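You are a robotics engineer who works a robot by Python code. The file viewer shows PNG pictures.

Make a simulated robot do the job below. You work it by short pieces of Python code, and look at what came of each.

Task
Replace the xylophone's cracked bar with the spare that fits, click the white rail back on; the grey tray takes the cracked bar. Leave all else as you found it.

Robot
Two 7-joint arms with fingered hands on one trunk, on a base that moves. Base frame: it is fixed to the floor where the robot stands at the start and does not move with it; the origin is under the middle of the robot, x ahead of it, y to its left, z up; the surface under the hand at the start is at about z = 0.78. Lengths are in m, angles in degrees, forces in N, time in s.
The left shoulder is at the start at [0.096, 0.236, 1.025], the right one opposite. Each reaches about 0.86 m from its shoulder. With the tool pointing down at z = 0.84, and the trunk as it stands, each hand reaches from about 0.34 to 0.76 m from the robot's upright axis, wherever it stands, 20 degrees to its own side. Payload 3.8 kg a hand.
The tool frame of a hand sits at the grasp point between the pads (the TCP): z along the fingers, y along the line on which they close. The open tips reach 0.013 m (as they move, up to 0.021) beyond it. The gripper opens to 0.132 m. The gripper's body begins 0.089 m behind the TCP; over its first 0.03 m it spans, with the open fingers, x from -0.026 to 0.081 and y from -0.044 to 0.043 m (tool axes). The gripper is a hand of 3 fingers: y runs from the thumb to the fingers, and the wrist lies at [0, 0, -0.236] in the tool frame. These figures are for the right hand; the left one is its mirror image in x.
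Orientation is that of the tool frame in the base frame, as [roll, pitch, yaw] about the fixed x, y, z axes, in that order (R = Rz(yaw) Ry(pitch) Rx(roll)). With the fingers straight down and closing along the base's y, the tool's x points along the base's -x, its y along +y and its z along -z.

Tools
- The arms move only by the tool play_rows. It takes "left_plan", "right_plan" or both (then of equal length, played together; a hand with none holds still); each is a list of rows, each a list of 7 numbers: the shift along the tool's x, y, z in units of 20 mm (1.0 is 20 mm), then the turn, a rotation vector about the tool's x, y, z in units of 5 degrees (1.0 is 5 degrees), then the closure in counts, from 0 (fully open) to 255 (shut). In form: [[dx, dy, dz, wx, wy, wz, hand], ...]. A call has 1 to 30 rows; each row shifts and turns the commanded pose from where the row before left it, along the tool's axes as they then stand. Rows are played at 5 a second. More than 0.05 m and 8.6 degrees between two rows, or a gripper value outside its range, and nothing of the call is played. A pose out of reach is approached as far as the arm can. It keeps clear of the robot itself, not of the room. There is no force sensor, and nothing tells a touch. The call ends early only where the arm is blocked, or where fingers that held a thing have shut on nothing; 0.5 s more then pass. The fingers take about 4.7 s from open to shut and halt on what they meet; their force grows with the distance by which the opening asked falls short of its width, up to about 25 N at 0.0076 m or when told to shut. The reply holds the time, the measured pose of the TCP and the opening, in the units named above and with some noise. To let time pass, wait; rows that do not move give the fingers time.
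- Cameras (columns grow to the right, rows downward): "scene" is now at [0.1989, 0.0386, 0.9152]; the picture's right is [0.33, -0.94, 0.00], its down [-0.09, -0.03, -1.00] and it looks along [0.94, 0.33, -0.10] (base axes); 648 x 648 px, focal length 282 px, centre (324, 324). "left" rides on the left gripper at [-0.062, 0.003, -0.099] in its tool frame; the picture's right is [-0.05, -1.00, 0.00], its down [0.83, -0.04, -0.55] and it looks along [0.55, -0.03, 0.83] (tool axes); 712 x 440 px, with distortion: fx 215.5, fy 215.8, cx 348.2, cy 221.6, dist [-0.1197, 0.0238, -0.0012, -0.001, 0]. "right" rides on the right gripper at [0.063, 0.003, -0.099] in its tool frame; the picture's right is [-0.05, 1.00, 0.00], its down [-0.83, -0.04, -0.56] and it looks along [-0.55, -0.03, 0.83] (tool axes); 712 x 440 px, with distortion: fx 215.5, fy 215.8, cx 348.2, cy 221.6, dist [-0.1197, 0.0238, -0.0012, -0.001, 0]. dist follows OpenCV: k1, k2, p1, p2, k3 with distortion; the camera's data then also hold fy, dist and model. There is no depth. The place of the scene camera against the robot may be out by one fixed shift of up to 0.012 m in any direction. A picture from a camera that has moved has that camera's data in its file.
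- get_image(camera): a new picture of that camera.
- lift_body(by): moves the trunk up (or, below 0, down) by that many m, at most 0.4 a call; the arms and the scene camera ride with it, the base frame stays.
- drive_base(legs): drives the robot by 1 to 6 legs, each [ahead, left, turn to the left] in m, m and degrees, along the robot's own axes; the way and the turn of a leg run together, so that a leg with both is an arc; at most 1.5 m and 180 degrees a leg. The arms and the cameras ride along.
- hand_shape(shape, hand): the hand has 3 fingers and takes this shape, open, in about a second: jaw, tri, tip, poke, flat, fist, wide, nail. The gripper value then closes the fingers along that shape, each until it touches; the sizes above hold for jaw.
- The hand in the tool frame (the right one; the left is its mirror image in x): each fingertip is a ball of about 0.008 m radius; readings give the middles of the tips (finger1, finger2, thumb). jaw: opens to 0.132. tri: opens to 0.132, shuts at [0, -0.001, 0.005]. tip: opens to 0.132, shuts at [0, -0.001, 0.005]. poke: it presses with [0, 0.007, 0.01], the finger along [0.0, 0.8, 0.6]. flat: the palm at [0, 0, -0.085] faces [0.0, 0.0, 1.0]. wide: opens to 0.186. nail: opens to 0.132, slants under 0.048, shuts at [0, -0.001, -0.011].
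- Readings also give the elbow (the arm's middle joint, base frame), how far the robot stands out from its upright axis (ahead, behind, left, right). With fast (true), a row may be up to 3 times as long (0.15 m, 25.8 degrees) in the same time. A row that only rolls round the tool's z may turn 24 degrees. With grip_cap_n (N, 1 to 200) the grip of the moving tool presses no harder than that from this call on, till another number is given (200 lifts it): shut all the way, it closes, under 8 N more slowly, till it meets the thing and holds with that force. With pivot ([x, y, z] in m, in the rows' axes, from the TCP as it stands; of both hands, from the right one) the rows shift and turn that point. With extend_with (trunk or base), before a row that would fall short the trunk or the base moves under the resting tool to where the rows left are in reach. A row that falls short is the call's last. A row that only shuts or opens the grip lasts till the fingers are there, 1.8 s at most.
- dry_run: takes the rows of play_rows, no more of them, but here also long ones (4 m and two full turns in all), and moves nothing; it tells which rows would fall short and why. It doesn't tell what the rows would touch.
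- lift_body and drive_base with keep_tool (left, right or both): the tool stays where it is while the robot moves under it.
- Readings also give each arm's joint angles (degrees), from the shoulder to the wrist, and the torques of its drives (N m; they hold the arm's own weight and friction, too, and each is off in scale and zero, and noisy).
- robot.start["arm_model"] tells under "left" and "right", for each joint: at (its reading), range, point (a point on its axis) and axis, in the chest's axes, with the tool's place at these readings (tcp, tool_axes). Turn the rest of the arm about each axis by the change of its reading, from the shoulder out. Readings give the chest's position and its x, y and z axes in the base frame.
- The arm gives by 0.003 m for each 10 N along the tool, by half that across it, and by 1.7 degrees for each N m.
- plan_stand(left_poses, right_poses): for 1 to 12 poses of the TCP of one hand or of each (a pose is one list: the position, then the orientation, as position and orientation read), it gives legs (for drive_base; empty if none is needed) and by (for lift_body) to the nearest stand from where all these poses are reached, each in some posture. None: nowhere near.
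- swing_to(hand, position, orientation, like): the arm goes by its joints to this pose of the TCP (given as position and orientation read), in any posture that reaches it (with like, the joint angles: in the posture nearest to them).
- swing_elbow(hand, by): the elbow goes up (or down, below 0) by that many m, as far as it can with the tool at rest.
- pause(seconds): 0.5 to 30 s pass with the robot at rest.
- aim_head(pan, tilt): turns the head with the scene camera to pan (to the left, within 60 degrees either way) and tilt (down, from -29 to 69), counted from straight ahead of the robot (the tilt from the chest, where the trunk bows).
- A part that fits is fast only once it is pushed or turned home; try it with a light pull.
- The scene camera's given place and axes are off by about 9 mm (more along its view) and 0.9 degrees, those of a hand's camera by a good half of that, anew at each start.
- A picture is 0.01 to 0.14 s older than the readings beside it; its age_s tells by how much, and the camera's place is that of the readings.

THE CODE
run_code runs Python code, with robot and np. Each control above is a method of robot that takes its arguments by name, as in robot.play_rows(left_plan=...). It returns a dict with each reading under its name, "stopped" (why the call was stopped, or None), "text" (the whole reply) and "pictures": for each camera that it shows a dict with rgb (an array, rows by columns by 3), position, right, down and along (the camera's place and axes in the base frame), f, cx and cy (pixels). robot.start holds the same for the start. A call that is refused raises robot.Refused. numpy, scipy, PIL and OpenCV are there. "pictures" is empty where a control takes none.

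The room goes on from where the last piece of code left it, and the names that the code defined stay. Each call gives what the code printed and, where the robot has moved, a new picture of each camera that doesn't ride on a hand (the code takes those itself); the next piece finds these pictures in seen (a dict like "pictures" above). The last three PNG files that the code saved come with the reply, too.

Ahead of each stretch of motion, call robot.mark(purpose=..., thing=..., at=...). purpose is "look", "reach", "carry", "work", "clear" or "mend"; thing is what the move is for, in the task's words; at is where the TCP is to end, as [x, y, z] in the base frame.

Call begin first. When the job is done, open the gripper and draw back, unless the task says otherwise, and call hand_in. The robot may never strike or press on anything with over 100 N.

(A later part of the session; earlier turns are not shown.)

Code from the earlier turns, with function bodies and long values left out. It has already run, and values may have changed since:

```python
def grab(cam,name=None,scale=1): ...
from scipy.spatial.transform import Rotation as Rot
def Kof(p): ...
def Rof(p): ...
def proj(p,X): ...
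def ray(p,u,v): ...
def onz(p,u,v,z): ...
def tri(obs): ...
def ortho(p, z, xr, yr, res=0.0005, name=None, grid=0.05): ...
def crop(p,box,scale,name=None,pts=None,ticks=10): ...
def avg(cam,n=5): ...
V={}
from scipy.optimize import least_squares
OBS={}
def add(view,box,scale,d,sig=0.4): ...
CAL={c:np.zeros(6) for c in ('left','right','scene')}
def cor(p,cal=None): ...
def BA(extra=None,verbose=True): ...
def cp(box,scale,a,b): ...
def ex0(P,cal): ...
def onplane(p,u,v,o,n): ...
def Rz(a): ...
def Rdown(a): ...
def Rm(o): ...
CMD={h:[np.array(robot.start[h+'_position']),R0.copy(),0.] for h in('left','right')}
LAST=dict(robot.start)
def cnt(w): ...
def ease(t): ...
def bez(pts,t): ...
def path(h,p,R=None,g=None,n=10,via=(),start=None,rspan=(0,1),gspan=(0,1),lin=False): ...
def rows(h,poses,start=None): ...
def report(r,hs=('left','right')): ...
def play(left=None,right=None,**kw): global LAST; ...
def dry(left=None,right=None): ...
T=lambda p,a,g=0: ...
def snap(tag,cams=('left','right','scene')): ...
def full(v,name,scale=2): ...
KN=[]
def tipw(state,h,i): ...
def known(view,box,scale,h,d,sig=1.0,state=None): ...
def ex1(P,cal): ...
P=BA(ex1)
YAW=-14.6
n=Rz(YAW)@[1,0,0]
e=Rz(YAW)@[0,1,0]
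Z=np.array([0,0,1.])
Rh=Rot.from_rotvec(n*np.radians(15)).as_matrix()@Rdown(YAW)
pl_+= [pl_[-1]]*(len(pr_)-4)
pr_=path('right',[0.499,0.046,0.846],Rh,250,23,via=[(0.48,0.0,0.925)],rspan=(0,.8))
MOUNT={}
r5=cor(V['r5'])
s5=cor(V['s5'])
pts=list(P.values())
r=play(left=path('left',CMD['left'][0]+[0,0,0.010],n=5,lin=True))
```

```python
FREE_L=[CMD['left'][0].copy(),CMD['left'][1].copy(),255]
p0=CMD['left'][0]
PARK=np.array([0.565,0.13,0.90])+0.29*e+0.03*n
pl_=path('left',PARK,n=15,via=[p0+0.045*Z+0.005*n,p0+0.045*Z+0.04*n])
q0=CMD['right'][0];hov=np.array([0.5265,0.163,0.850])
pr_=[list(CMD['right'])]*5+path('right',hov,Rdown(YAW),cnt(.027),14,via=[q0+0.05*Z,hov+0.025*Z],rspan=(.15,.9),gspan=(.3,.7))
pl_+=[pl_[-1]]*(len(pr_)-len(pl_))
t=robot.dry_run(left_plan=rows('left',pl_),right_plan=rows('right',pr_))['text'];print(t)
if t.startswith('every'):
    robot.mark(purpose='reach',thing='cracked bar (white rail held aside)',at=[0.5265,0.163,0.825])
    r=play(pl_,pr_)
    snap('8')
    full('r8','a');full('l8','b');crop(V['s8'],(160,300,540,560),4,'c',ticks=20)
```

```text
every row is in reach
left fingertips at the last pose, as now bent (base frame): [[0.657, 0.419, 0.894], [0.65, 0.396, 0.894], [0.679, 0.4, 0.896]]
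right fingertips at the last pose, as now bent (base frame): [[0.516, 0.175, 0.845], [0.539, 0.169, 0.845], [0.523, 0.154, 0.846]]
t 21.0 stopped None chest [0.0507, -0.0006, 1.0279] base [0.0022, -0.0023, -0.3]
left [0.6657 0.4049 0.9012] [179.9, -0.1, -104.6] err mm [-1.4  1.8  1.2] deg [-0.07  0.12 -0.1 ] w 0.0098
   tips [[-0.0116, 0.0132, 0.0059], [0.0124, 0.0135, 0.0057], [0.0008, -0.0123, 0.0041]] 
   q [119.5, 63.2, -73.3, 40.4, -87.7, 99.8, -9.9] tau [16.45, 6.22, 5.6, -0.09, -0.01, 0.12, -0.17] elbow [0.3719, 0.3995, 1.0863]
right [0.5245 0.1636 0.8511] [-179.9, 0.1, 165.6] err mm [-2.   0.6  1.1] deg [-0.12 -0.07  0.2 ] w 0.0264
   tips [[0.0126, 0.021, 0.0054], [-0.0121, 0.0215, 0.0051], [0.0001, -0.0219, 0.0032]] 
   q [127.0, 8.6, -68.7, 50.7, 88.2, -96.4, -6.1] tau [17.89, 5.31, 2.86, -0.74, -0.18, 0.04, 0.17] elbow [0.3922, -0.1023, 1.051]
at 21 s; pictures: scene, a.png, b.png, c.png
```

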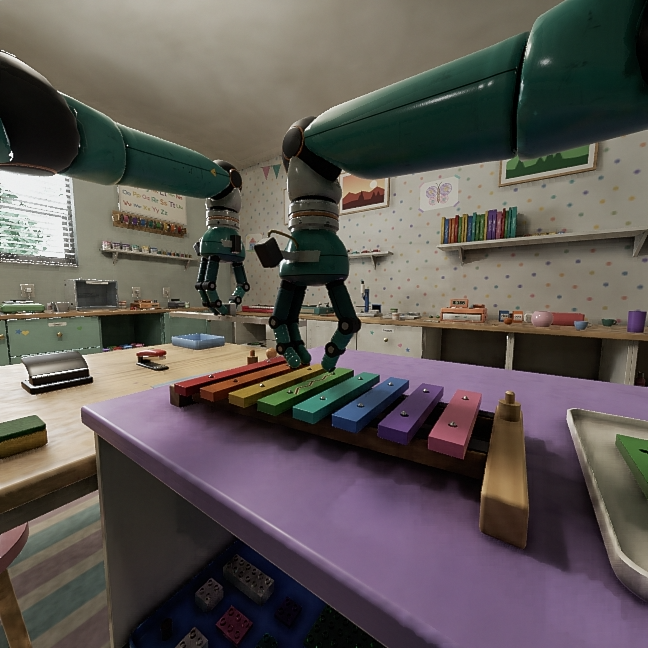

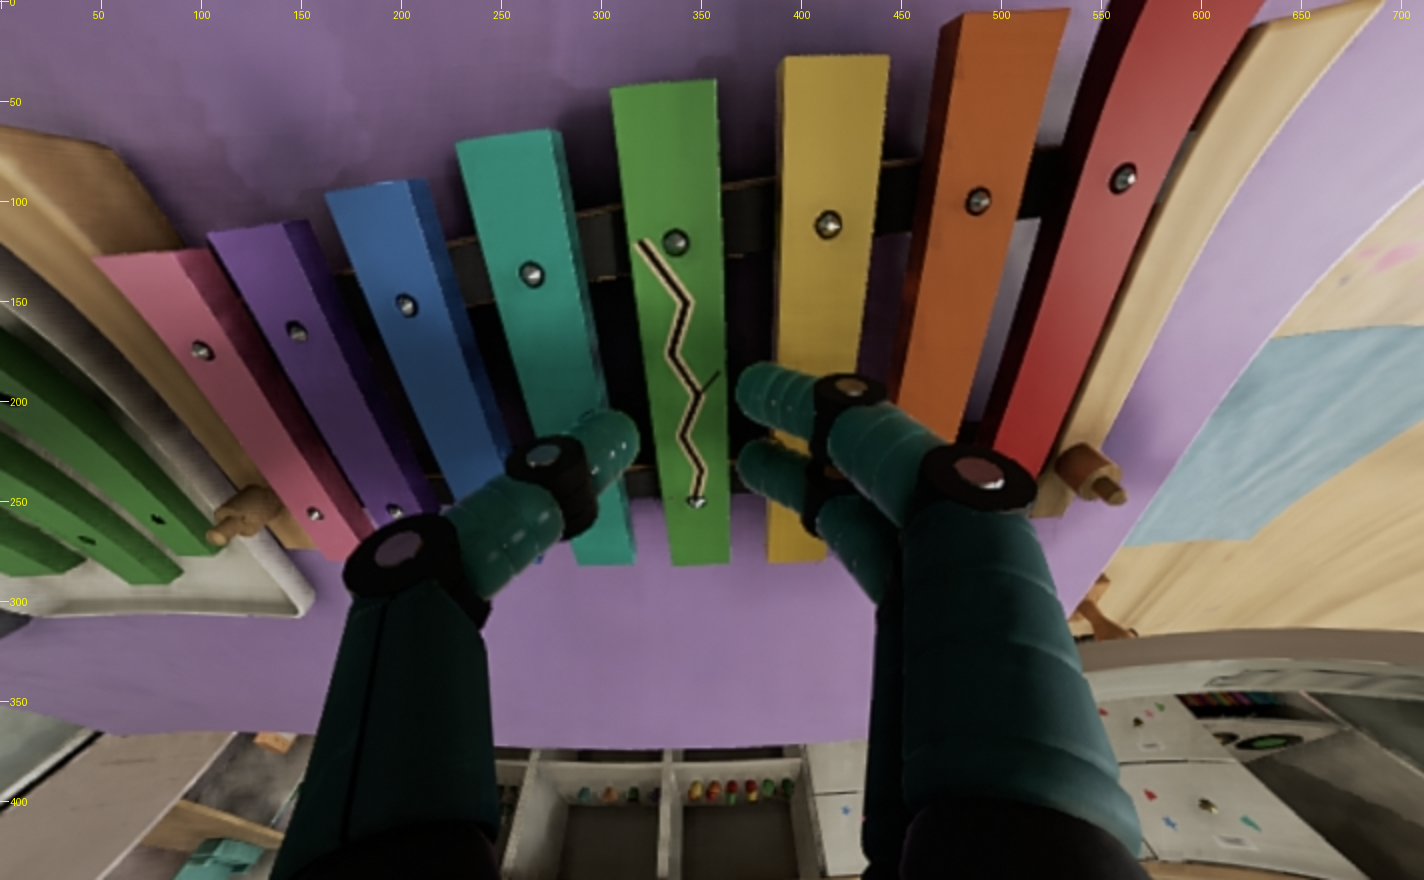

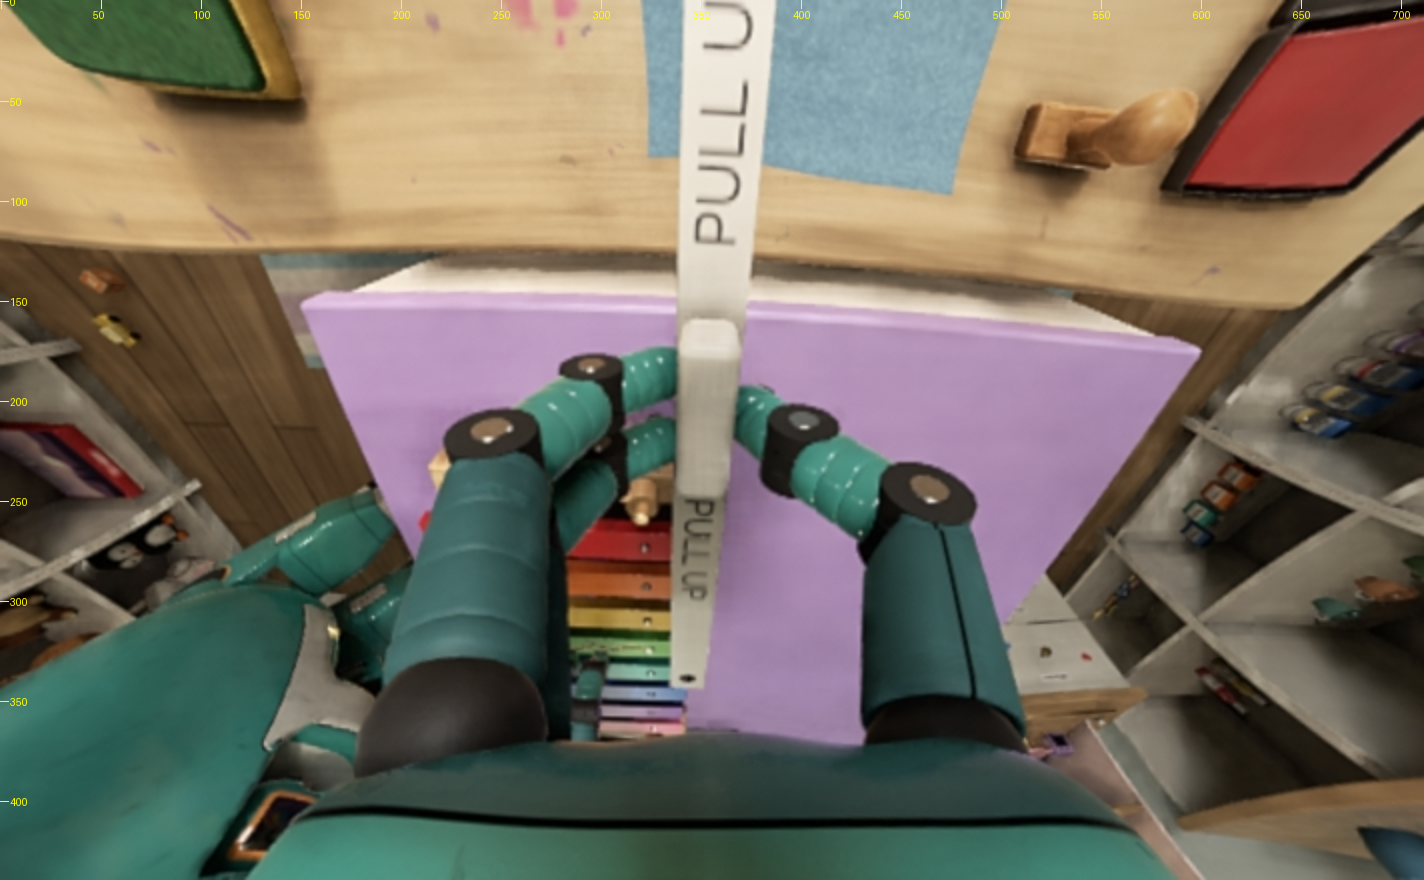

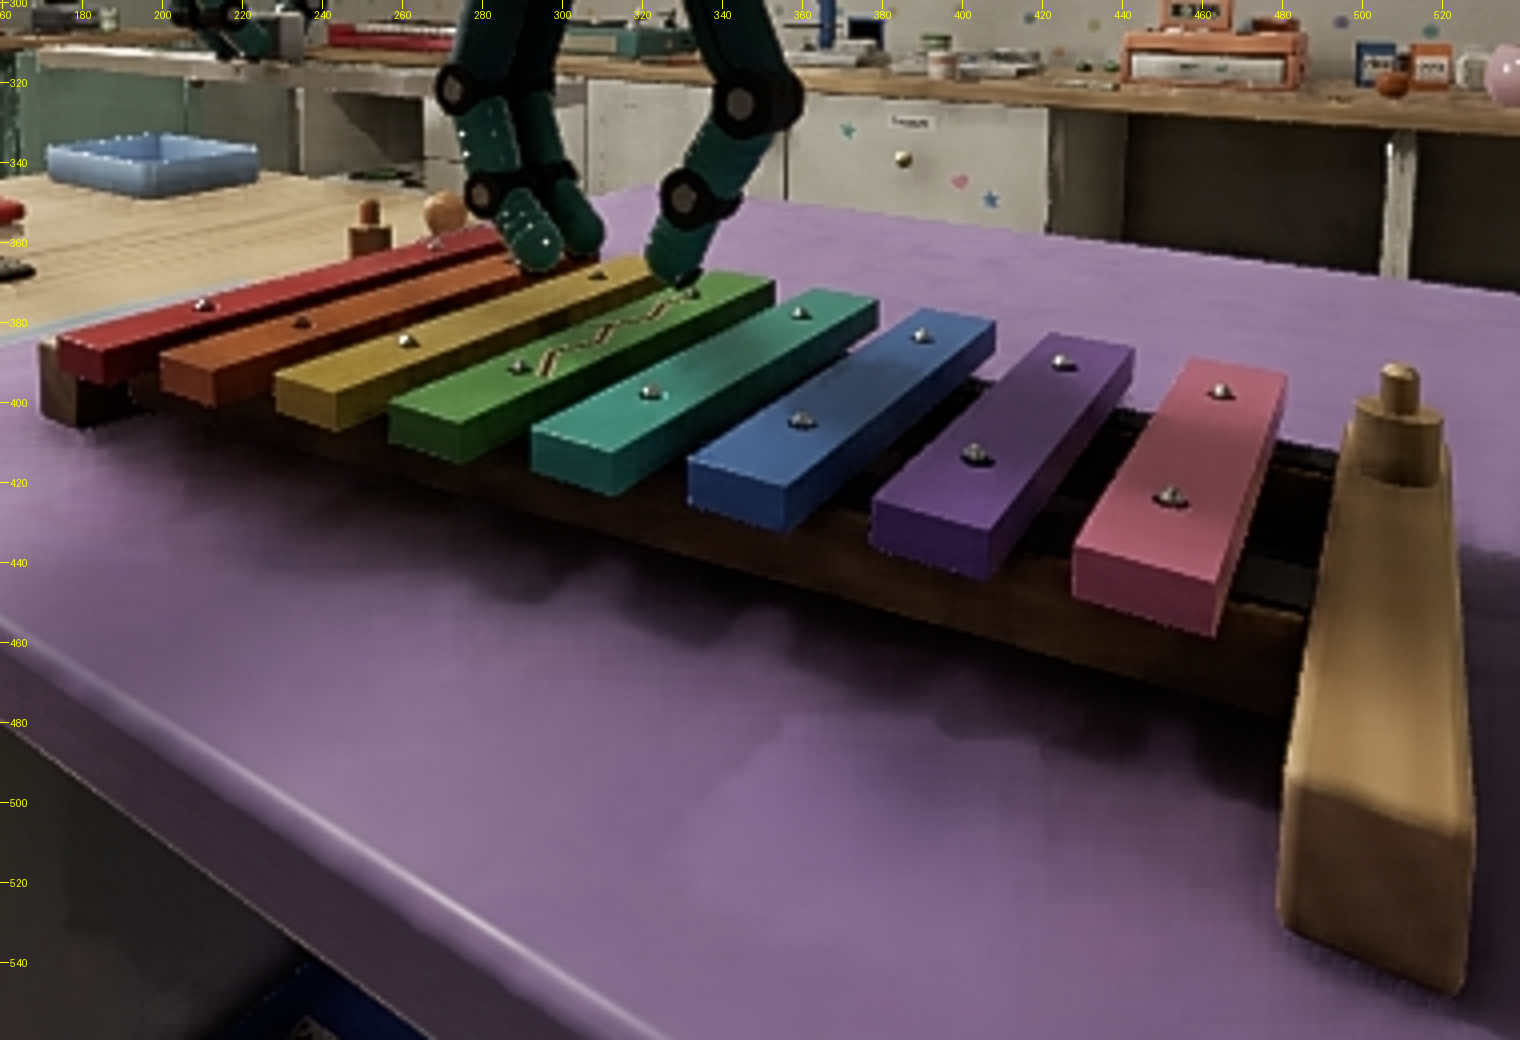

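```python
MOUNT['left']=(np.array([-0.0625,0.0022,-0.0987]),MOUNT['left'][1]);MOUNT['right']=(np.array([0.0628,0.0022,-0.0987]),MOUNT['right'][1])
def tcp_of(v):
    p=V[v];t,M=MOUNT[p['cam']];R=Rof(p).T@M.T
    return p['position']-R@t,R
for v in sorted(V):
    if v[0] in 'lr':
        p,R=tcp_of(v);h=V[v]['cam'];st=V[v].get('state',robot.start)
        print(v,p,Rot.from_matrix(R).as_euler('xyz',degrees=True).round(2),st[h+'_position'],st[h+'_orientation'])
crop(V['r8'],(150,0,450,170),5,'a')
crop(V['r8'],(260,160,440,300),8,'b')
crop(V['r8'],(440,0,600,270),5,'c')
```

```text
l0 [0.3994 0.3773 1.0151] [179.87   0.03 179.93] [0.4011, 0.3756, 1.0164] [-180.0, 0.0, -180.0]
l1 [0.5649 0.1281 0.8885] [-179.97    0.03 -104.52] [0.5648, 0.1297, 0.8871] [179.9, 0.0, -104.5]
l2 [0.5651 0.1295 0.848 ] [ 179.9    -0.02 -104.48] [0.5648, 0.1293, 0.8494] [179.9, 0.0, -104.5]
l3 [0.5644 0.1292 0.8483] [ 179.82   -0.03 -104.45] [0.5651, 0.1305, 0.8486] [179.8, 0.0, -104.5]
l4 [0.5653 0.1324 0.8573] [ 179.98    0.01 -104.44] [0.5643, 0.1305, 0.8569] [-180.0, 0.0, -104.4]
l5 [0.5652 0.1308 0.848 ] [ 179.66    0.01 -104.51] [0.5653, 0.1303, 0.8491] [179.8, 0.0, -104.5]
l6 [0.565  0.1309 0.848 ] [ 179.71    0.06 -104.49] [0.5652, 0.1304, 0.8491] [179.9, 0.0, -104.4]
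l7 [0.5651 0.1297 0.8611] [ 179.98   -0.08 -104.4 ] [0.5645, 0.1306, 0.8611] [-180.0, -0.1, -104.6]
l8 [0.6666 0.4047 0.9004] [ 179.95    0.07 -104.58] [0.6657, 0.4049, 0.9012] [179.9, -0.1, -104.6]
r0 [ 0.3687 -0.0521  0.9338] [-180.      0.12  179.98] [0.3691, -0.0519, 0.9336] [180.0, 0.1, -180.0]
r1 [ 0.3688 -0.0522  0.9337] [-180.      0.12  179.98] [0.3691, -0.0519, 0.9336] [180.0, 0.1, -180.0]
r2 [ 0.3687 -0.0521  0.9338] [-180.      0.12  179.98] [0.3691, -0.0519, 0.9337] [180.0, 0.1, -180.0]
r3 [ 0.3685 -0.0522  0.9338] [-180.      0.13  179.98] [0.3689, -0.052, 0.9337] [180.0, 0.1, -180.0]
r4 [ 0.3689 -0.052   0.9338] [-179.99    0.11  179.98] [0.3693, -0.0518, 0.9336] [180.0, 0.1, -180.0]
r5 [0.4992 0.0458 0.8475] [164.88   0.14 165.5 ] [0.4993, 0.0462, 0.8487] [164.9, 0.2, 165.4]
r6 [0.4995 0.0433 0.8328] [164.81   0.16 165.46] [0.4995, 0.0446, 0.8327] [164.8, 0.3, 165.5]
r7 [0.4998 0.0467 0.8354] [164.47   0.25 165.38] [0.4993, 0.046, 0.8349] [164.6, 0.3, 165.3]
r8 [0.5256 0.1634 0.8505] [-179.95   -0.01  165.43] [0.5245, 0.1636, 0.8511] [-179.9, 0.1, 165.6]
at 21 s; pictures: a.png, b.png, c.png
```

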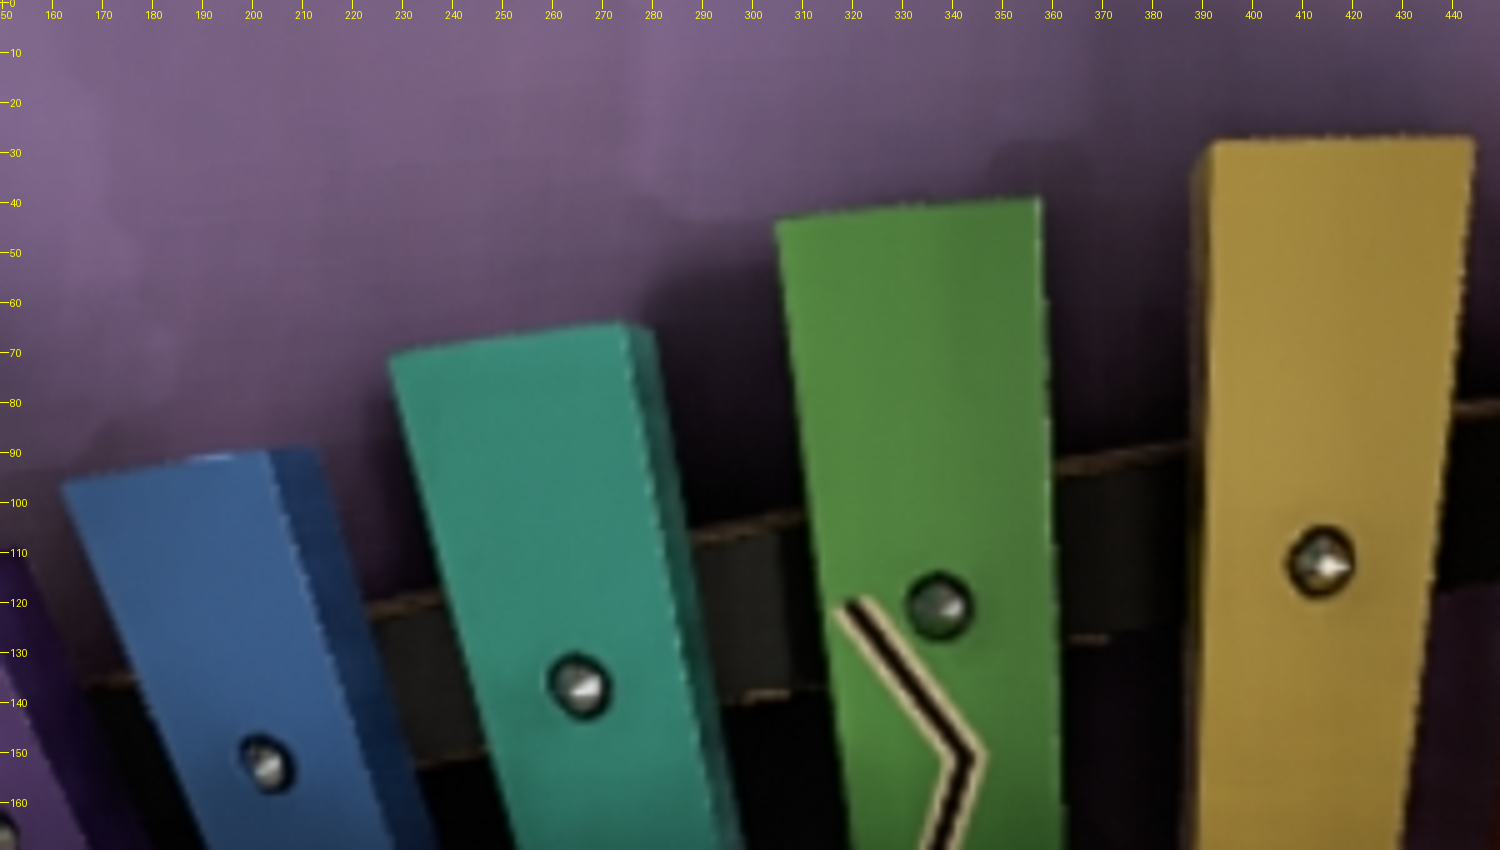

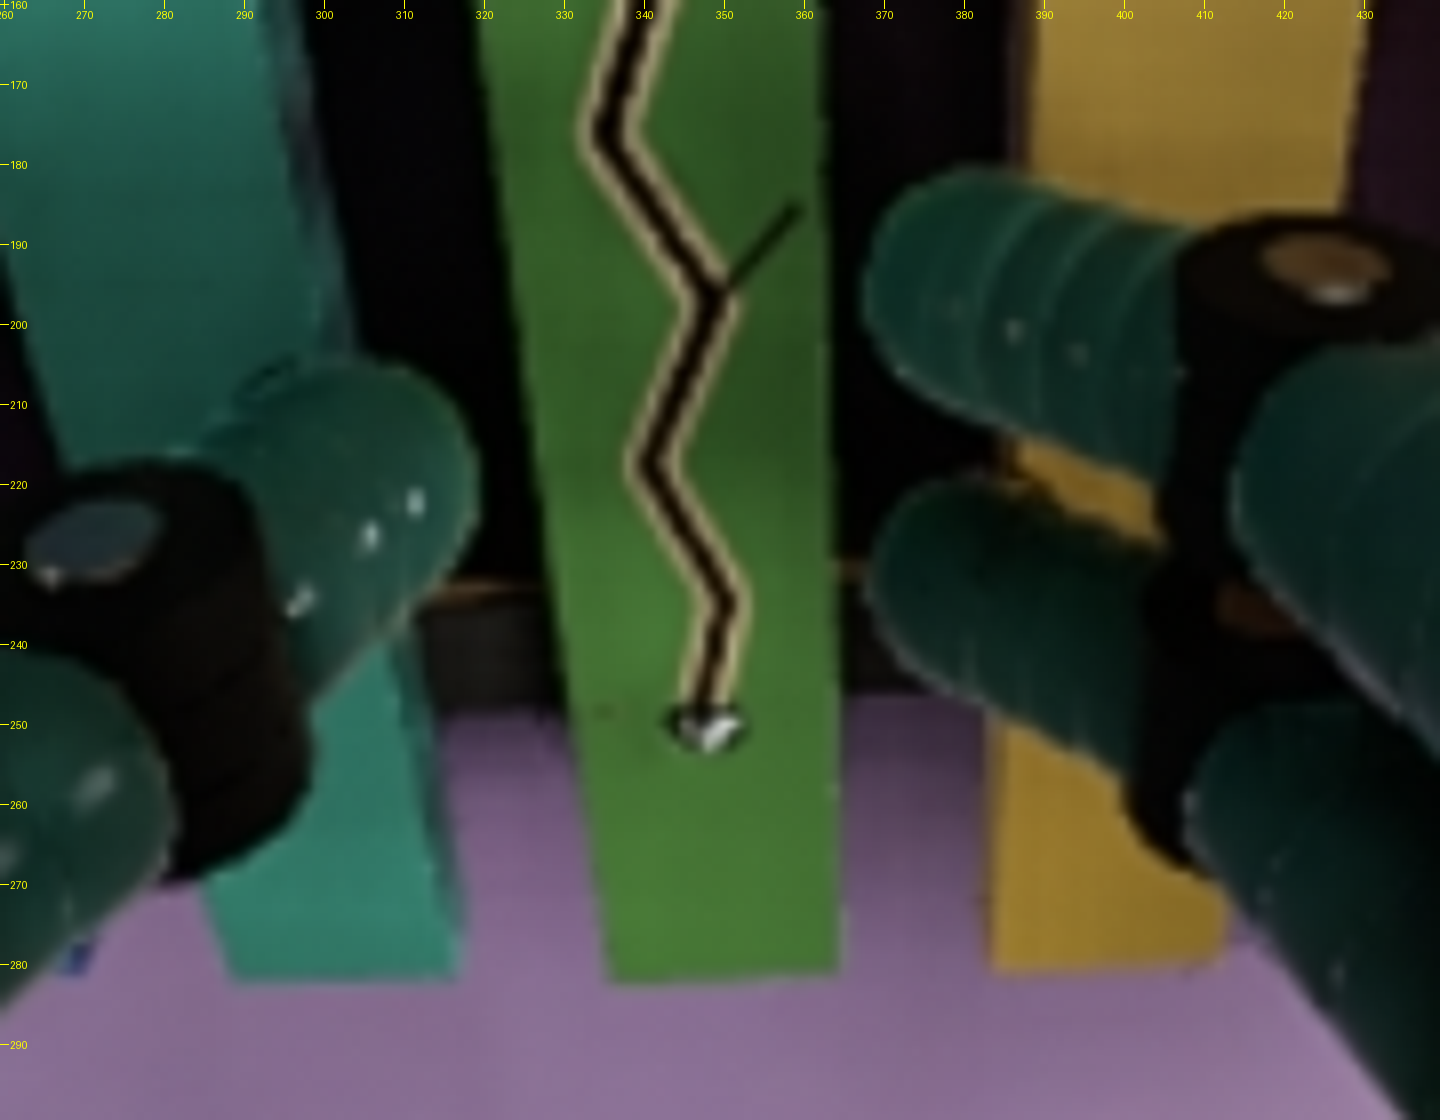

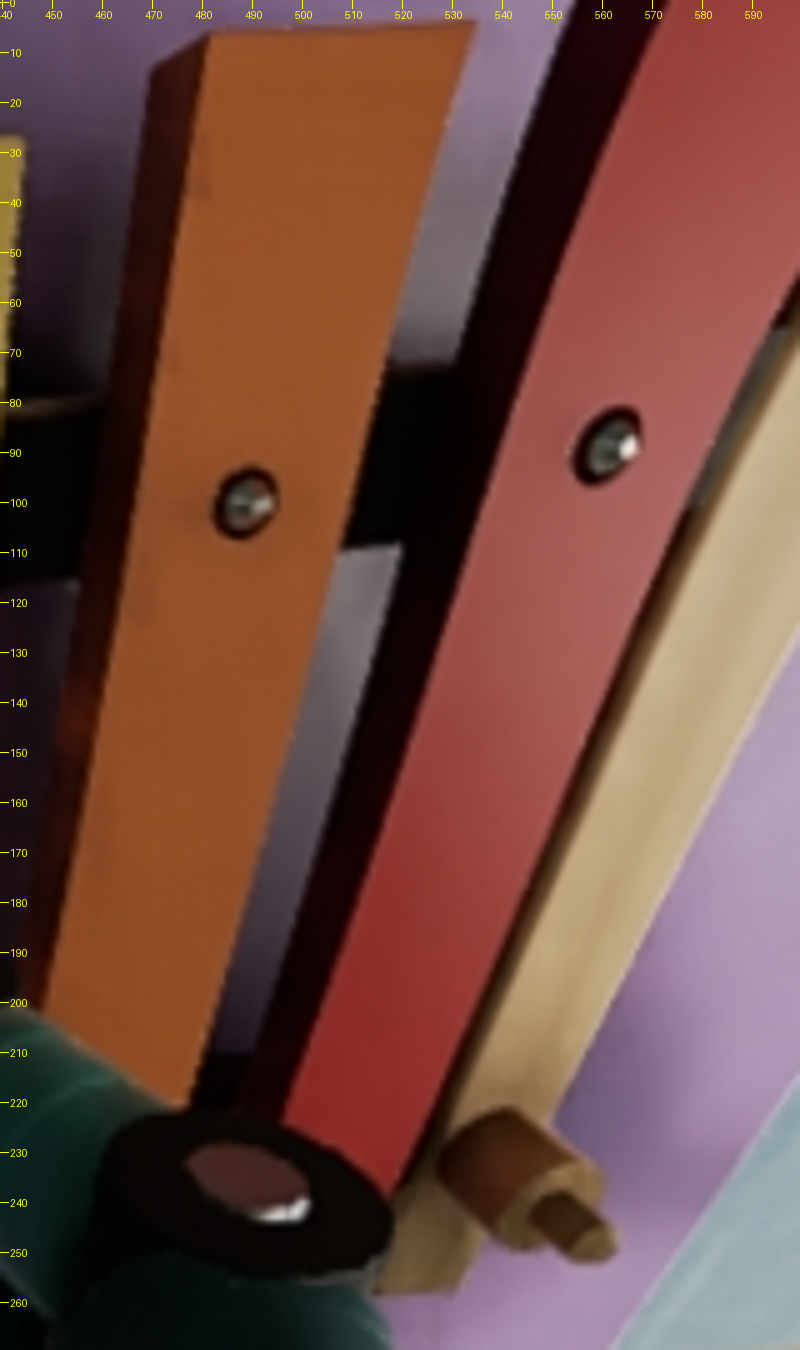

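```python
add('r8',(150,0),5,{'h5':(267,763),'h4':(579,686),'h3':(939,606),'h2':(1321,561),'fr5':(60,485),'fl5':(269,451),'fr4':(386,356),'fl4':(625,321),'fr3':(774,222),'fl3':(1042,197),'fr2':(1213,141),'fl2':(1476,137)})
add('r8',(260,160),8,{'k3':(704,728),'br4':(233,983),'bl4':(457,981),'br3':(609,984),'bl3':(839,973),'br2':(992,971)})
add('r8',(440,0),5,{'h1':(245,503),'h0':(606,446),'fr1':(210,33),'fl1':(478,19)})
add('r8',(0,0),2,{'h7':(202,350),'k7':(315,513),'Sb':(158,519),'Lb':(87,540),'fr7':(93,258)},0.6)
add('s8',(160,300),4,{'h0':(204,306),'h1':(302,323),'h2':(407,343),'h3':(519,369),'h4':(651,394),'h5':(802,423),'h7':(1171,499),'k7':(1221,393),'k3':(691,294),'bl4':(816,289),'br4':(879,299),'br3':(775,281),'bl5':(923,309),'br5':(996,321),'fl7':(1072,546),'fr7':(1215,581),'fl4':(531,430),'fr4':(613,451),'fl3':(389,405),'fr3':(460,421)})
add('l2',(0,0),2,{'h2':(389,167),'h3':(431,305),'fl2':(251,120),'fr2':(290,216),'bl2':(854,131),'br2':(838,226),'fl3':(321,269),'fr3':(346,340),'bl3':(823,281),'br3':(810,354),'dR':(685,677),'fr1':(175,29),'fl4':(379,382)},0.6)
KT=[]  # own fingertips in the tool frame
def own(view,box,scale,d,w,sig=1.0):
    sx=1 if view[0]=='r' else -1
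    T_=[[.012*sx,w/2+.008,.0052],[-.012*sx,w/2+.008,.0052],[0,-w/2-.009,.0039]]
    for i,q in d.items(): KT.append((view,np.array(T_[i]),np.array(cp(box,scale,*q)),sig))
own('l1',(290,0),6,{0:(86,1120),1:(104,1318),2:(678,1250)},.042)
own('l2',(270,130),8,{0:(384,449),1:(396,718),2:(945,612)},.025)
own('r0',(170,140),8,{2:(350,675)},.132,1.5);own('r0',(0,0),2,{0:(967,384),1:(944,456)},.132,1.5)
own('r8',(260,160),8,{0:(987,290),1:(978,586),2:(349,488)},.0265)
KN=[k for k in KN if k[0][0]=='s']
known('s8',(160,300),4,'right',{0:(537,247),1:(582,233),2:(672,256)},.7)
known('s5',(160,300),4,'right',{0:(961,310),2:(1036,327)},.8)
for c in CAL:
    if len(CAL[c])==6: CAL[c]=np.r_[CAL[c],0,0,0]
DV={}
def tcp_meas(v):
    p,R=tcp_of(v);h=V[v]['cam'];st=V[v].get('state',robot.start)
    return (p+np.array(st[h+'_position']))/2,Rot.from_matrix([R,Rm(st[h+'_orientation'])]).mean().as_matrix()
_TM={}
def tcpv(v,dv=None):
    if v not in _TM:_TM[v]=tcp_meas(v)
    p,R=_TM[v];d=(DV if dv is None else dv).get(v,np.zeros(6))
    return p+d[:3],Rot.from_rotvec(d[3:]).as_matrix()@R
def cam(v,cal=None,dv=None,pose=None):
    p=V[v];c=(CAL if cal is None else cal)[p['cam']];q=dict(p)
    if p['cam']=='scene':
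        d=(DV if dv is None else dv).get(v,np.zeros(6));pos=p['position']+d[:3];A=Rot.from_rotvec(d[3:]).as_matrix()@Rof(p).T
    else:
        tp,R=pose or tcpv(v,dv);t,M=MOUNT[p['cam']];pos=tp+R@t;A=R@M
    q['position']=pos+A@c[:3];q['right'],q['down'],q['along']=(A@Rot.from_rotvec(c[3:6]).as_matrix()).T
    q['f']=p['f']*(1+c[6]);q['fy']=p.get('fy',p['f'])*(1+c[6]);q['cx']=p['cx']+c[7]*100;q['cy']=p['cy']+c[8]*100
    return q
def BA2(show=()):
    names=sorted({k for v,k in OBS if sum(1 for vv,kk in OBS if kk==k)>=2})
    X0=np.array([tri([(cam(v),*OBS[(v,k)][:2]) for v,k in OBS if k==nn])[0] for nn in names])
    cams=list(CAL);byv={}
    for (v,k),o in OBS.items():
        if k in names: byv.setdefault(v,[]).append((names.index(k),*o))
    byv={v:np.array(a) for v,a in byv.items()};vs=list(byv);o1=27;o2=o1+6*len(vs)
    G=[[i for i,k in enumerate(names) if k[:2] in('fl','fr','bl','br')],[i for i,k in enumerate(names) if k in('dL','dR','rfL','rfR','rbR')],[i for i,k in enumerate(names) if k[0] in 'SLM']]
    def un(x): return {c:x[9*i:9*i+9] for i,c in enumerate(cams)},{v:x[o1+6*i:o1+6*i+6] for i,v in enumerate(vs)},x[o2:].reshape(-1,3)
    def f(x):
        cal,dv,X=un(x);r=[];C={v:cam(v,cal,dv) for v in set(vs)|{k[0] for k in KN+KT}}
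        for v,a in byv.items():
            r.append(((proj(C[v],X[a[:,0].astype(int)])-a[:,1:3])/a[:,3:4]).ravel())
            r.append(dv[v][:3]/0.0007);r.append(dv[v][3:]/np.radians(.07))
        for c in cams:
            k=1 if c=='scene' else .55
            r.append(cal[c][:3]/(0.008 if c=='scene' else np.array([.003,.003,.005])));r.append(cal[c][3:6]/np.radians(.55*k));r.append(cal[c][6:]/[.005,.006,.006])
        for g in G:r.append((X[g,2]-X[g,2].mean())/0.0003)
        for v,Y,uv,s in KN:r.append((proj(C[v],Y)[0]-uv)/np.hypot(s,.6))
        for v,Y,uv,s in KT:
            tp,R=tcpv(v,dv);r.append((proj(C[v],tp+R@Y)[0]-uv)/s)
        return np.concatenate(r)
    x0=np.concatenate([*[CAL[c] for c in cams],*[DV.get(v,np.zeros(6)) for v in vs],X0.ravel()])
    s=least_squares(f,x0,x_scale=1e-3,loss='soft_l1',f_scale=2,max_nfev=15)
    cal,dv,X=un(s.x);CAL.update(cal);DV.update(dv);P=dict(zip(names,X))
    sd=np.sqrt(np.diag(np.linalg.pinv(s.jac.T@s.jac)))
    print('cost',s.cost,len(s.fun),len(s.x))
    for c in cams:print(c,CAL[c][:3]*1e3,np.degrees(CAL[c][3:6]),CAL[c][6:]*100)
    for v in vs:print(v,(DV[v][:3]*1e3).round(1),np.degrees(DV[v][3:]).round(2))
    for v,Y,uv,_ in KT:
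        tp,R=tcpv(v);print(v,(proj(cam(v),tp+R@Y)[0]-uv).round(1),end=' ')
    print()
    for k in show:i=names.index(k);print(k,P[k],sd[o2+3*i:o2+3*i+3]*1e3)
    return P
P=BA2(['h3','k3','fl3','fr3','bl3','br3','fr2','br2','fl4','bl4','dL','dR','Mf','Sf'])
tp,R=tcpv('r8');print(tp)
for k in ['h3','k3','fl3','fr3','bl3','br3','fr2','br2','fl4','bl4']:print(k,(R.T@(P[k]-tp)*1e3).round(1))
print(np.linalg.norm(P['h3']-P['k3']),np.degrees(np.arctan2(*(P['k3']-P['h3'])[1::-1])))
```

```text
cost 131.56890318331534 549 207
left [-3.6801  3.059  -9.98  ] [-0.5754 -0.1985  0.3755] [ 0.3537 -0.2948 -0.1401]
right [ 3.6372 -2.5066  4.4089] [ 0.3021 -0.1312  0.5395] [ 0.1418 -0.3957  0.0643]
scene [  2.9633 -11.8515   6.9772] [-0.1615  0.0251 -0.3659] [-0.1563 -0.1859  0.0745]
l0 [-0.4 -0.3 -1. ] [-0.01  0.03 -0.02]
r0 [0.  0.1 0.4] [ 0.01 -0.    0.04]
s0 [0.  0.1 0.4] [ 0.03 -0.01  0.02]
l1 [0.1 0.6 0.2] [-0.    0.    0.03]
r5 [-0.4  0.3 -0.5] [0.02 0.01 0.  ]
r8 [ 0.6  0.2 -0.1] [-0.01  0.   -0.08]
s8 [0.  0.1 0. ] [-0.01 -0.01 -0.01]
l2 [0.1 0.2 0.4] [ 0.02  0.   -0.02]
l1 [-0.4 -1.3] l1 [-0.9  0.4] l1 [-0.8  0. ] l2 [ 0.6 -0.3] l2 [0.3 0.8] l2 [0.4 1.3] r0 [-0.1  1.5] r0 [-0.9 -0.9] r0 [-0.4  0.4] r8 [ 0.5 -0.7] r8 [0.3 0.2] r8 [-0.6  0.1] 
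h3 [0.4818 0.1747 0.8201] [0.4078 0.3466 0.4645]
k3 [0.5691 0.1519 0.8212] [0.8106 0.4492 0.784 ]
fl3 [0.4494 0.1959 0.8194] [0.4183 0.3754 0.4527]
fr3 [0.4434 0.1716 0.8199] [0.4153 0.3607 0.4414]
bl3 [0.6082 0.1544 0.8196] [0.5393 0.4321 0.4946]
br3 [0.6022 0.1303 0.8195] [0.5323 0.4343 0.4799]
fr2 [0.4498 0.2124 0.8197] [0.4233 0.3858 0.455 ]
br2 [0.6137 0.1698 0.8195] [0.5524 0.4324 0.499 ]
fl4 [0.4459 0.1542 0.8194] [0.4169 0.3572 0.4441]
bl4 [0.5962 0.1151 0.8196] [0.5715 0.4772 0.4805]
dL [0.6095 0.3074 0.8352] [1.2713 1.2775 0.5451]
dR [ 0.5183 -0.0447  0.835 ] [0.67   0.573  0.4888]
Mf [ 0.4065 -0.2272  0.7962] [0.9214 1.1603 0.6814]
Sf [ 0.4455 -0.1248  0.7964] [0.7205 0.8077 0.6441]
[0.5257 0.1637 0.8507]
h3 [45.3 -0.3 30.5]
k3 [-45.   -0.4  29.6]
fl3 [82.  12.  31.3]
fr3 [ 81.7 -13.   30.8]
bl3 [-82.1  11.8  31.2]
br3 [-82.5 -13.   31.3]
fr2 [85.7 28.1 30.9]
br2 [-83.6  28.1  31.2]
fl4 [ 74.9 -29.2  31.3]
bl4 [-80.5 -29.2  31.2]
0.09025892648368364 -14.646129814971472
at 21 s; pictures: none, as the robot has not moved
```

```python
BAR=np.array([0.5265,0.163,0.0])-0.0005*e
robot.mark(purpose='reach',thing='cracked bar',at=[0.526,0.163,0.825])
r=play(right=path('right',BAR+0.8222*Z,g=cnt(.0236),n=7,gspan=(0,.15)))
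snap('9')
print(tcpv('r9')[0])
crop(V['r9'],(200,0,500,330),4,'a');crop(V['s9'],(240,300,400,430),9,'c')
```

```text
t 22.9 stopped None chest [0.0494, -0.0001, 1.0269] base [0.0022, -0.0023, -0.3]
right [0.5253 0.1631 0.825 ] [179.8, 0.1, 165.7] err mm [-1.1  0.6  2.8] deg [ 0.17 -0.15  0.3 ] w 0.0234
   tips [[0.0114, 0.0186, 0.0044], [-0.0124, 0.019, 0.005], [0.0001, -0.0207, 0.0035]] 
   q [124.4, 8.3, -69.4, 51.6, 86.5, -94.3, -5.9] tau [15.26, 4.58, 1.9, -1.22, -0.34, 0.2, 0.15] elbow [0.3942, -0.1067, 1.0388]
[0.5262 0.1632 0.824 ]
at 23 s; pictures: scene, a.png, c.png
```

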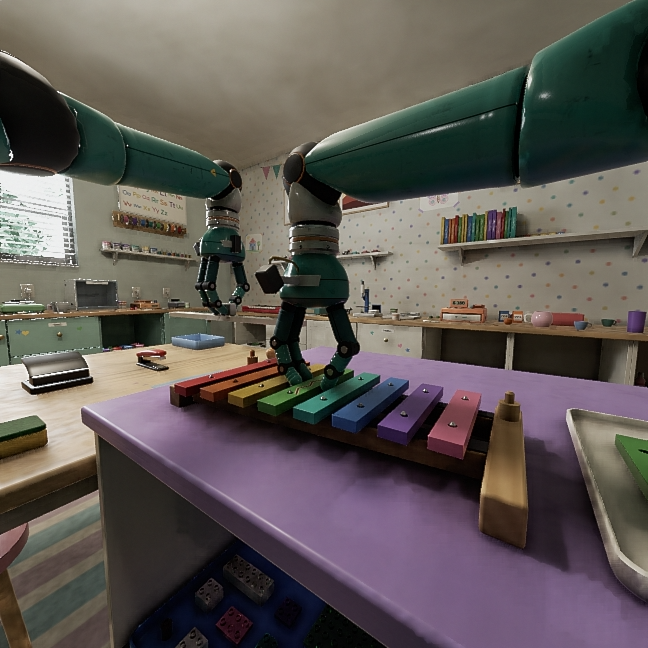

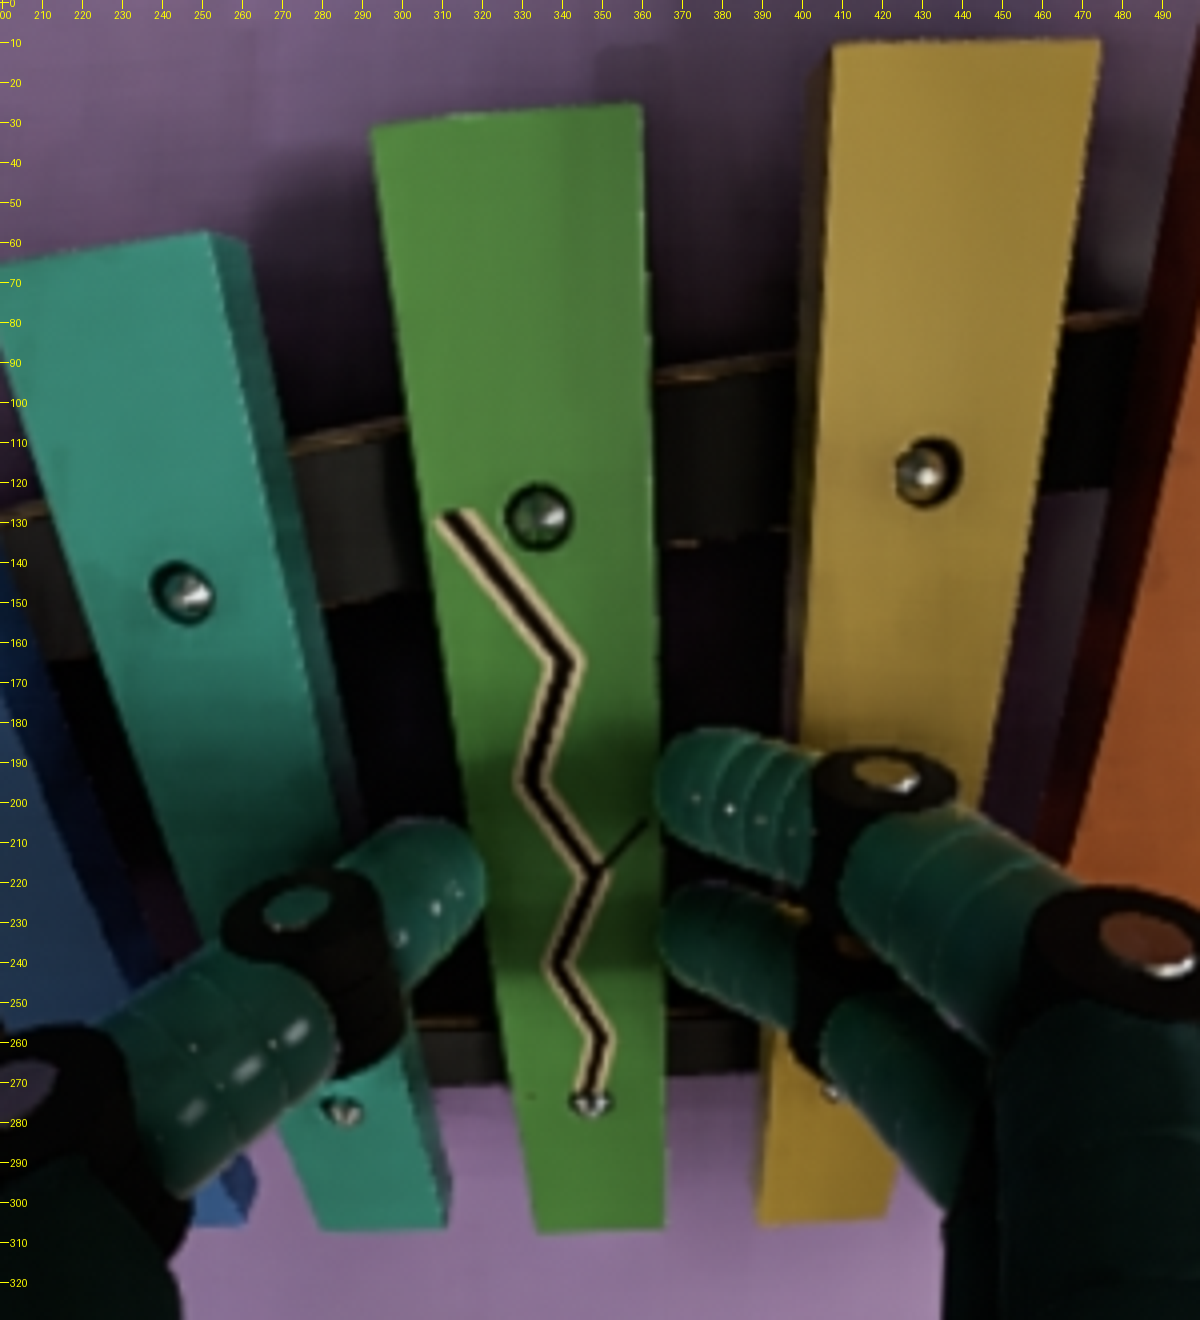

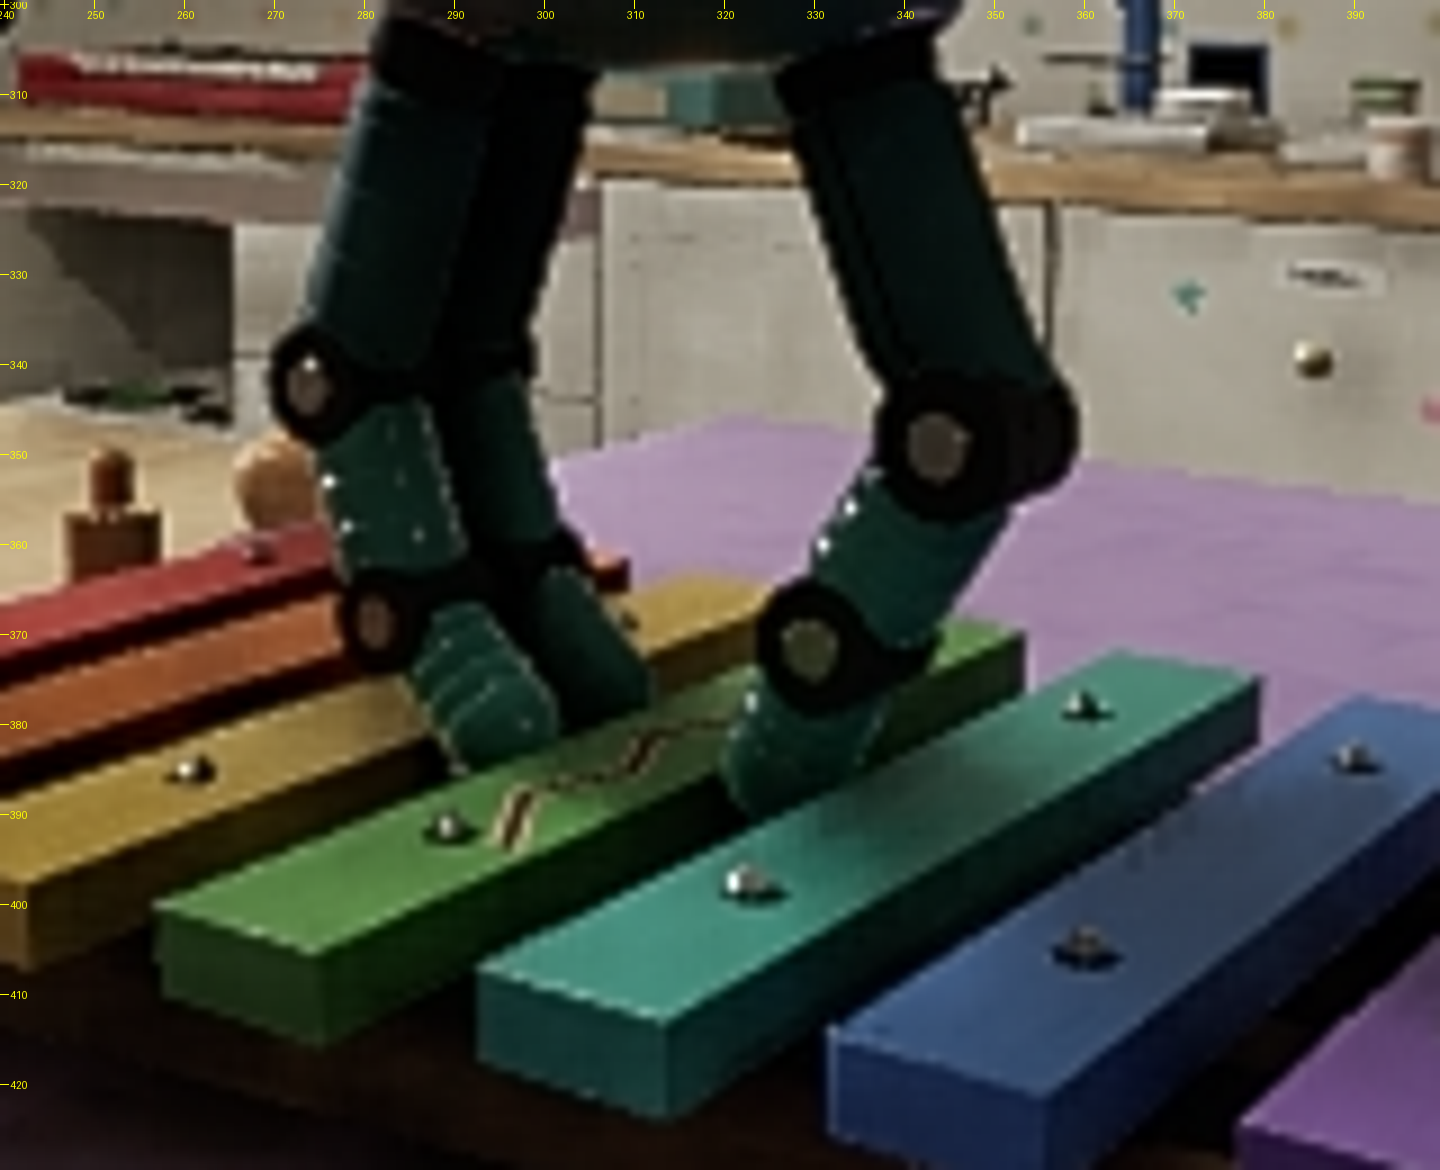

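```python
add('r9',(200,0),4,{'h3':(539,517),'k3':(591,1102),'fr3':(369,127),'fl3':(642,102),'br3':(535,1233),'bl3':(665,1228)})
BM={'h3':[.0451,0,0],'k3':[-.0451,0,0],'fl3':[.0821,.0125,0],'fr3':[.0821,-.0125,0],'bl3':[-.0821,.0125,0],'br3':[-.0821,-.0125,0]}
def barpose(v,box,scale,d,roll=0.0,sroll=3):
    c=cam(v,pose=(np.zeros(3),np.eye(3)))
    M=np.array([BM[k] for k in d]);uv=np.array([cp(box,scale,*d[k]) for k in d])
    f=lambda x:np.r_[((proj(c,M@Rot.from_rotvec(x[3:]).as_matrix().T+x[:3])-uv)/.35).ravel(),(np.degrees(x[3])-roll)/sroll]
    s=least_squares(f,[0,0,.005,0,0,0]);print(v,'bar in tool mm',(s.x[:3]*1e3).round(2),'deg',np.degrees(s.x[3:]).round(2),'res',np.abs(s.fun).max().round(2))
    return s.x[:3],Rot.from_rotvec(s.x[3:]).as_matrix()
barpose('r9',(200,0),4,{'h3':(539,517),'k3':(591,1102),'fr3':(369,127),'fl3':(642,102),'br3':(535,1233),'bl3':(665,1228)})
p,R,g=CMD['right']
r=play(right=[[p-0.001*Z,R,g],[p-0.0022*Z,R,g],[p-0.0022*Z,R,255]],grip_cap_n=12)
robot.mark(purpose='carry',thing='cracked bar',at=[0.43,-0.385,0.80])
r=play(right=path('right',BAR+0.831*Z,n=4))
snap('10')
print(tcpv('r10')[0]);report(r,['left'])
crop(V['r10'],(200,0,500,330),4,'a');crop(V['s10'],(240,300,400,430),9,'c')
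```

```text
r9 bar in tool mm [ 0.16 -0.93  5.44] deg [-0.24 -0.05  0.13] res 1.75
t 23.8 stopped None chest [0.0494, -0.0002, 1.0265] base [0.0022, -0.0023, -0.3]
right [0.526  0.1635 0.8228] [179.7, 0.2, 165.5] err mm [-0.4  1.   2.8] deg [ 0.24 -0.27  0.1 ] w 0.022
   tips [[0.0126, 0.0176, 0.006], [-0.0123, 0.0178, 0.0048], [-0.0006, -0.0189, 0.0045]] 
   q [124.9, 8.9, -71.0, 52.2, 88.0, -93.3, -5.5] tau [13.81, 3.82, 1.38, -1.19, -0.26, 0.22, 0.16] elbow [0.3951, -0.108, 1.0402]
t 25.0 stopped None chest [0.0504, -0.0011, 1.0271] base [0.0022, -0.0023, -0.3]
right [0.5257 0.1621 0.8313] [180.0, 0.1, 165.5] err mm [-0.7 -0.4  0.3] deg [-0.03 -0.1   0.1 ] w 0.0219
   tips [[0.0126, 0.0176, 0.006], [-0.0123, 0.0178, 0.0048], [-0.0006, -0.0189, 0.0045]] 
   q [125.6, 8.9, -70.5, 51.9, 88.3, -94.4, -5.7] tau [18.72, 4.7, 3.14, -1.13, -0.09, -0.1, 0.1] elbow [0.3958, -0.1085, 1.0457]
[0.5258 0.162  0.8316]
t 25.0 stopped None chest [0.0504, -0.0011, 1.0271] base [0.0022, -0.0023, -0.3]
left [0.6665 0.4042 0.9013] [179.9, -0.1, -104.6] err mm [-0.6  1.1  1.3] deg [-0.07  0.12 -0.1 ] w 0.0098
   tips [[-0.0116, 0.0132, 0.0059], [0.0124, 0.0135, 0.0057], [0.0008, -0.0123, 0.0041]] 
   q [119.6, 63.2, -73.3, 40.4, -87.7, 99.8, -9.9] tau [16.4, 5.75, 5.63, -0.1, 0.0, 0.15, -0.2] elbow [0.3719, 0.3995, 1.0863]
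at 25 s; pictures: scene, a.png, c.png
```

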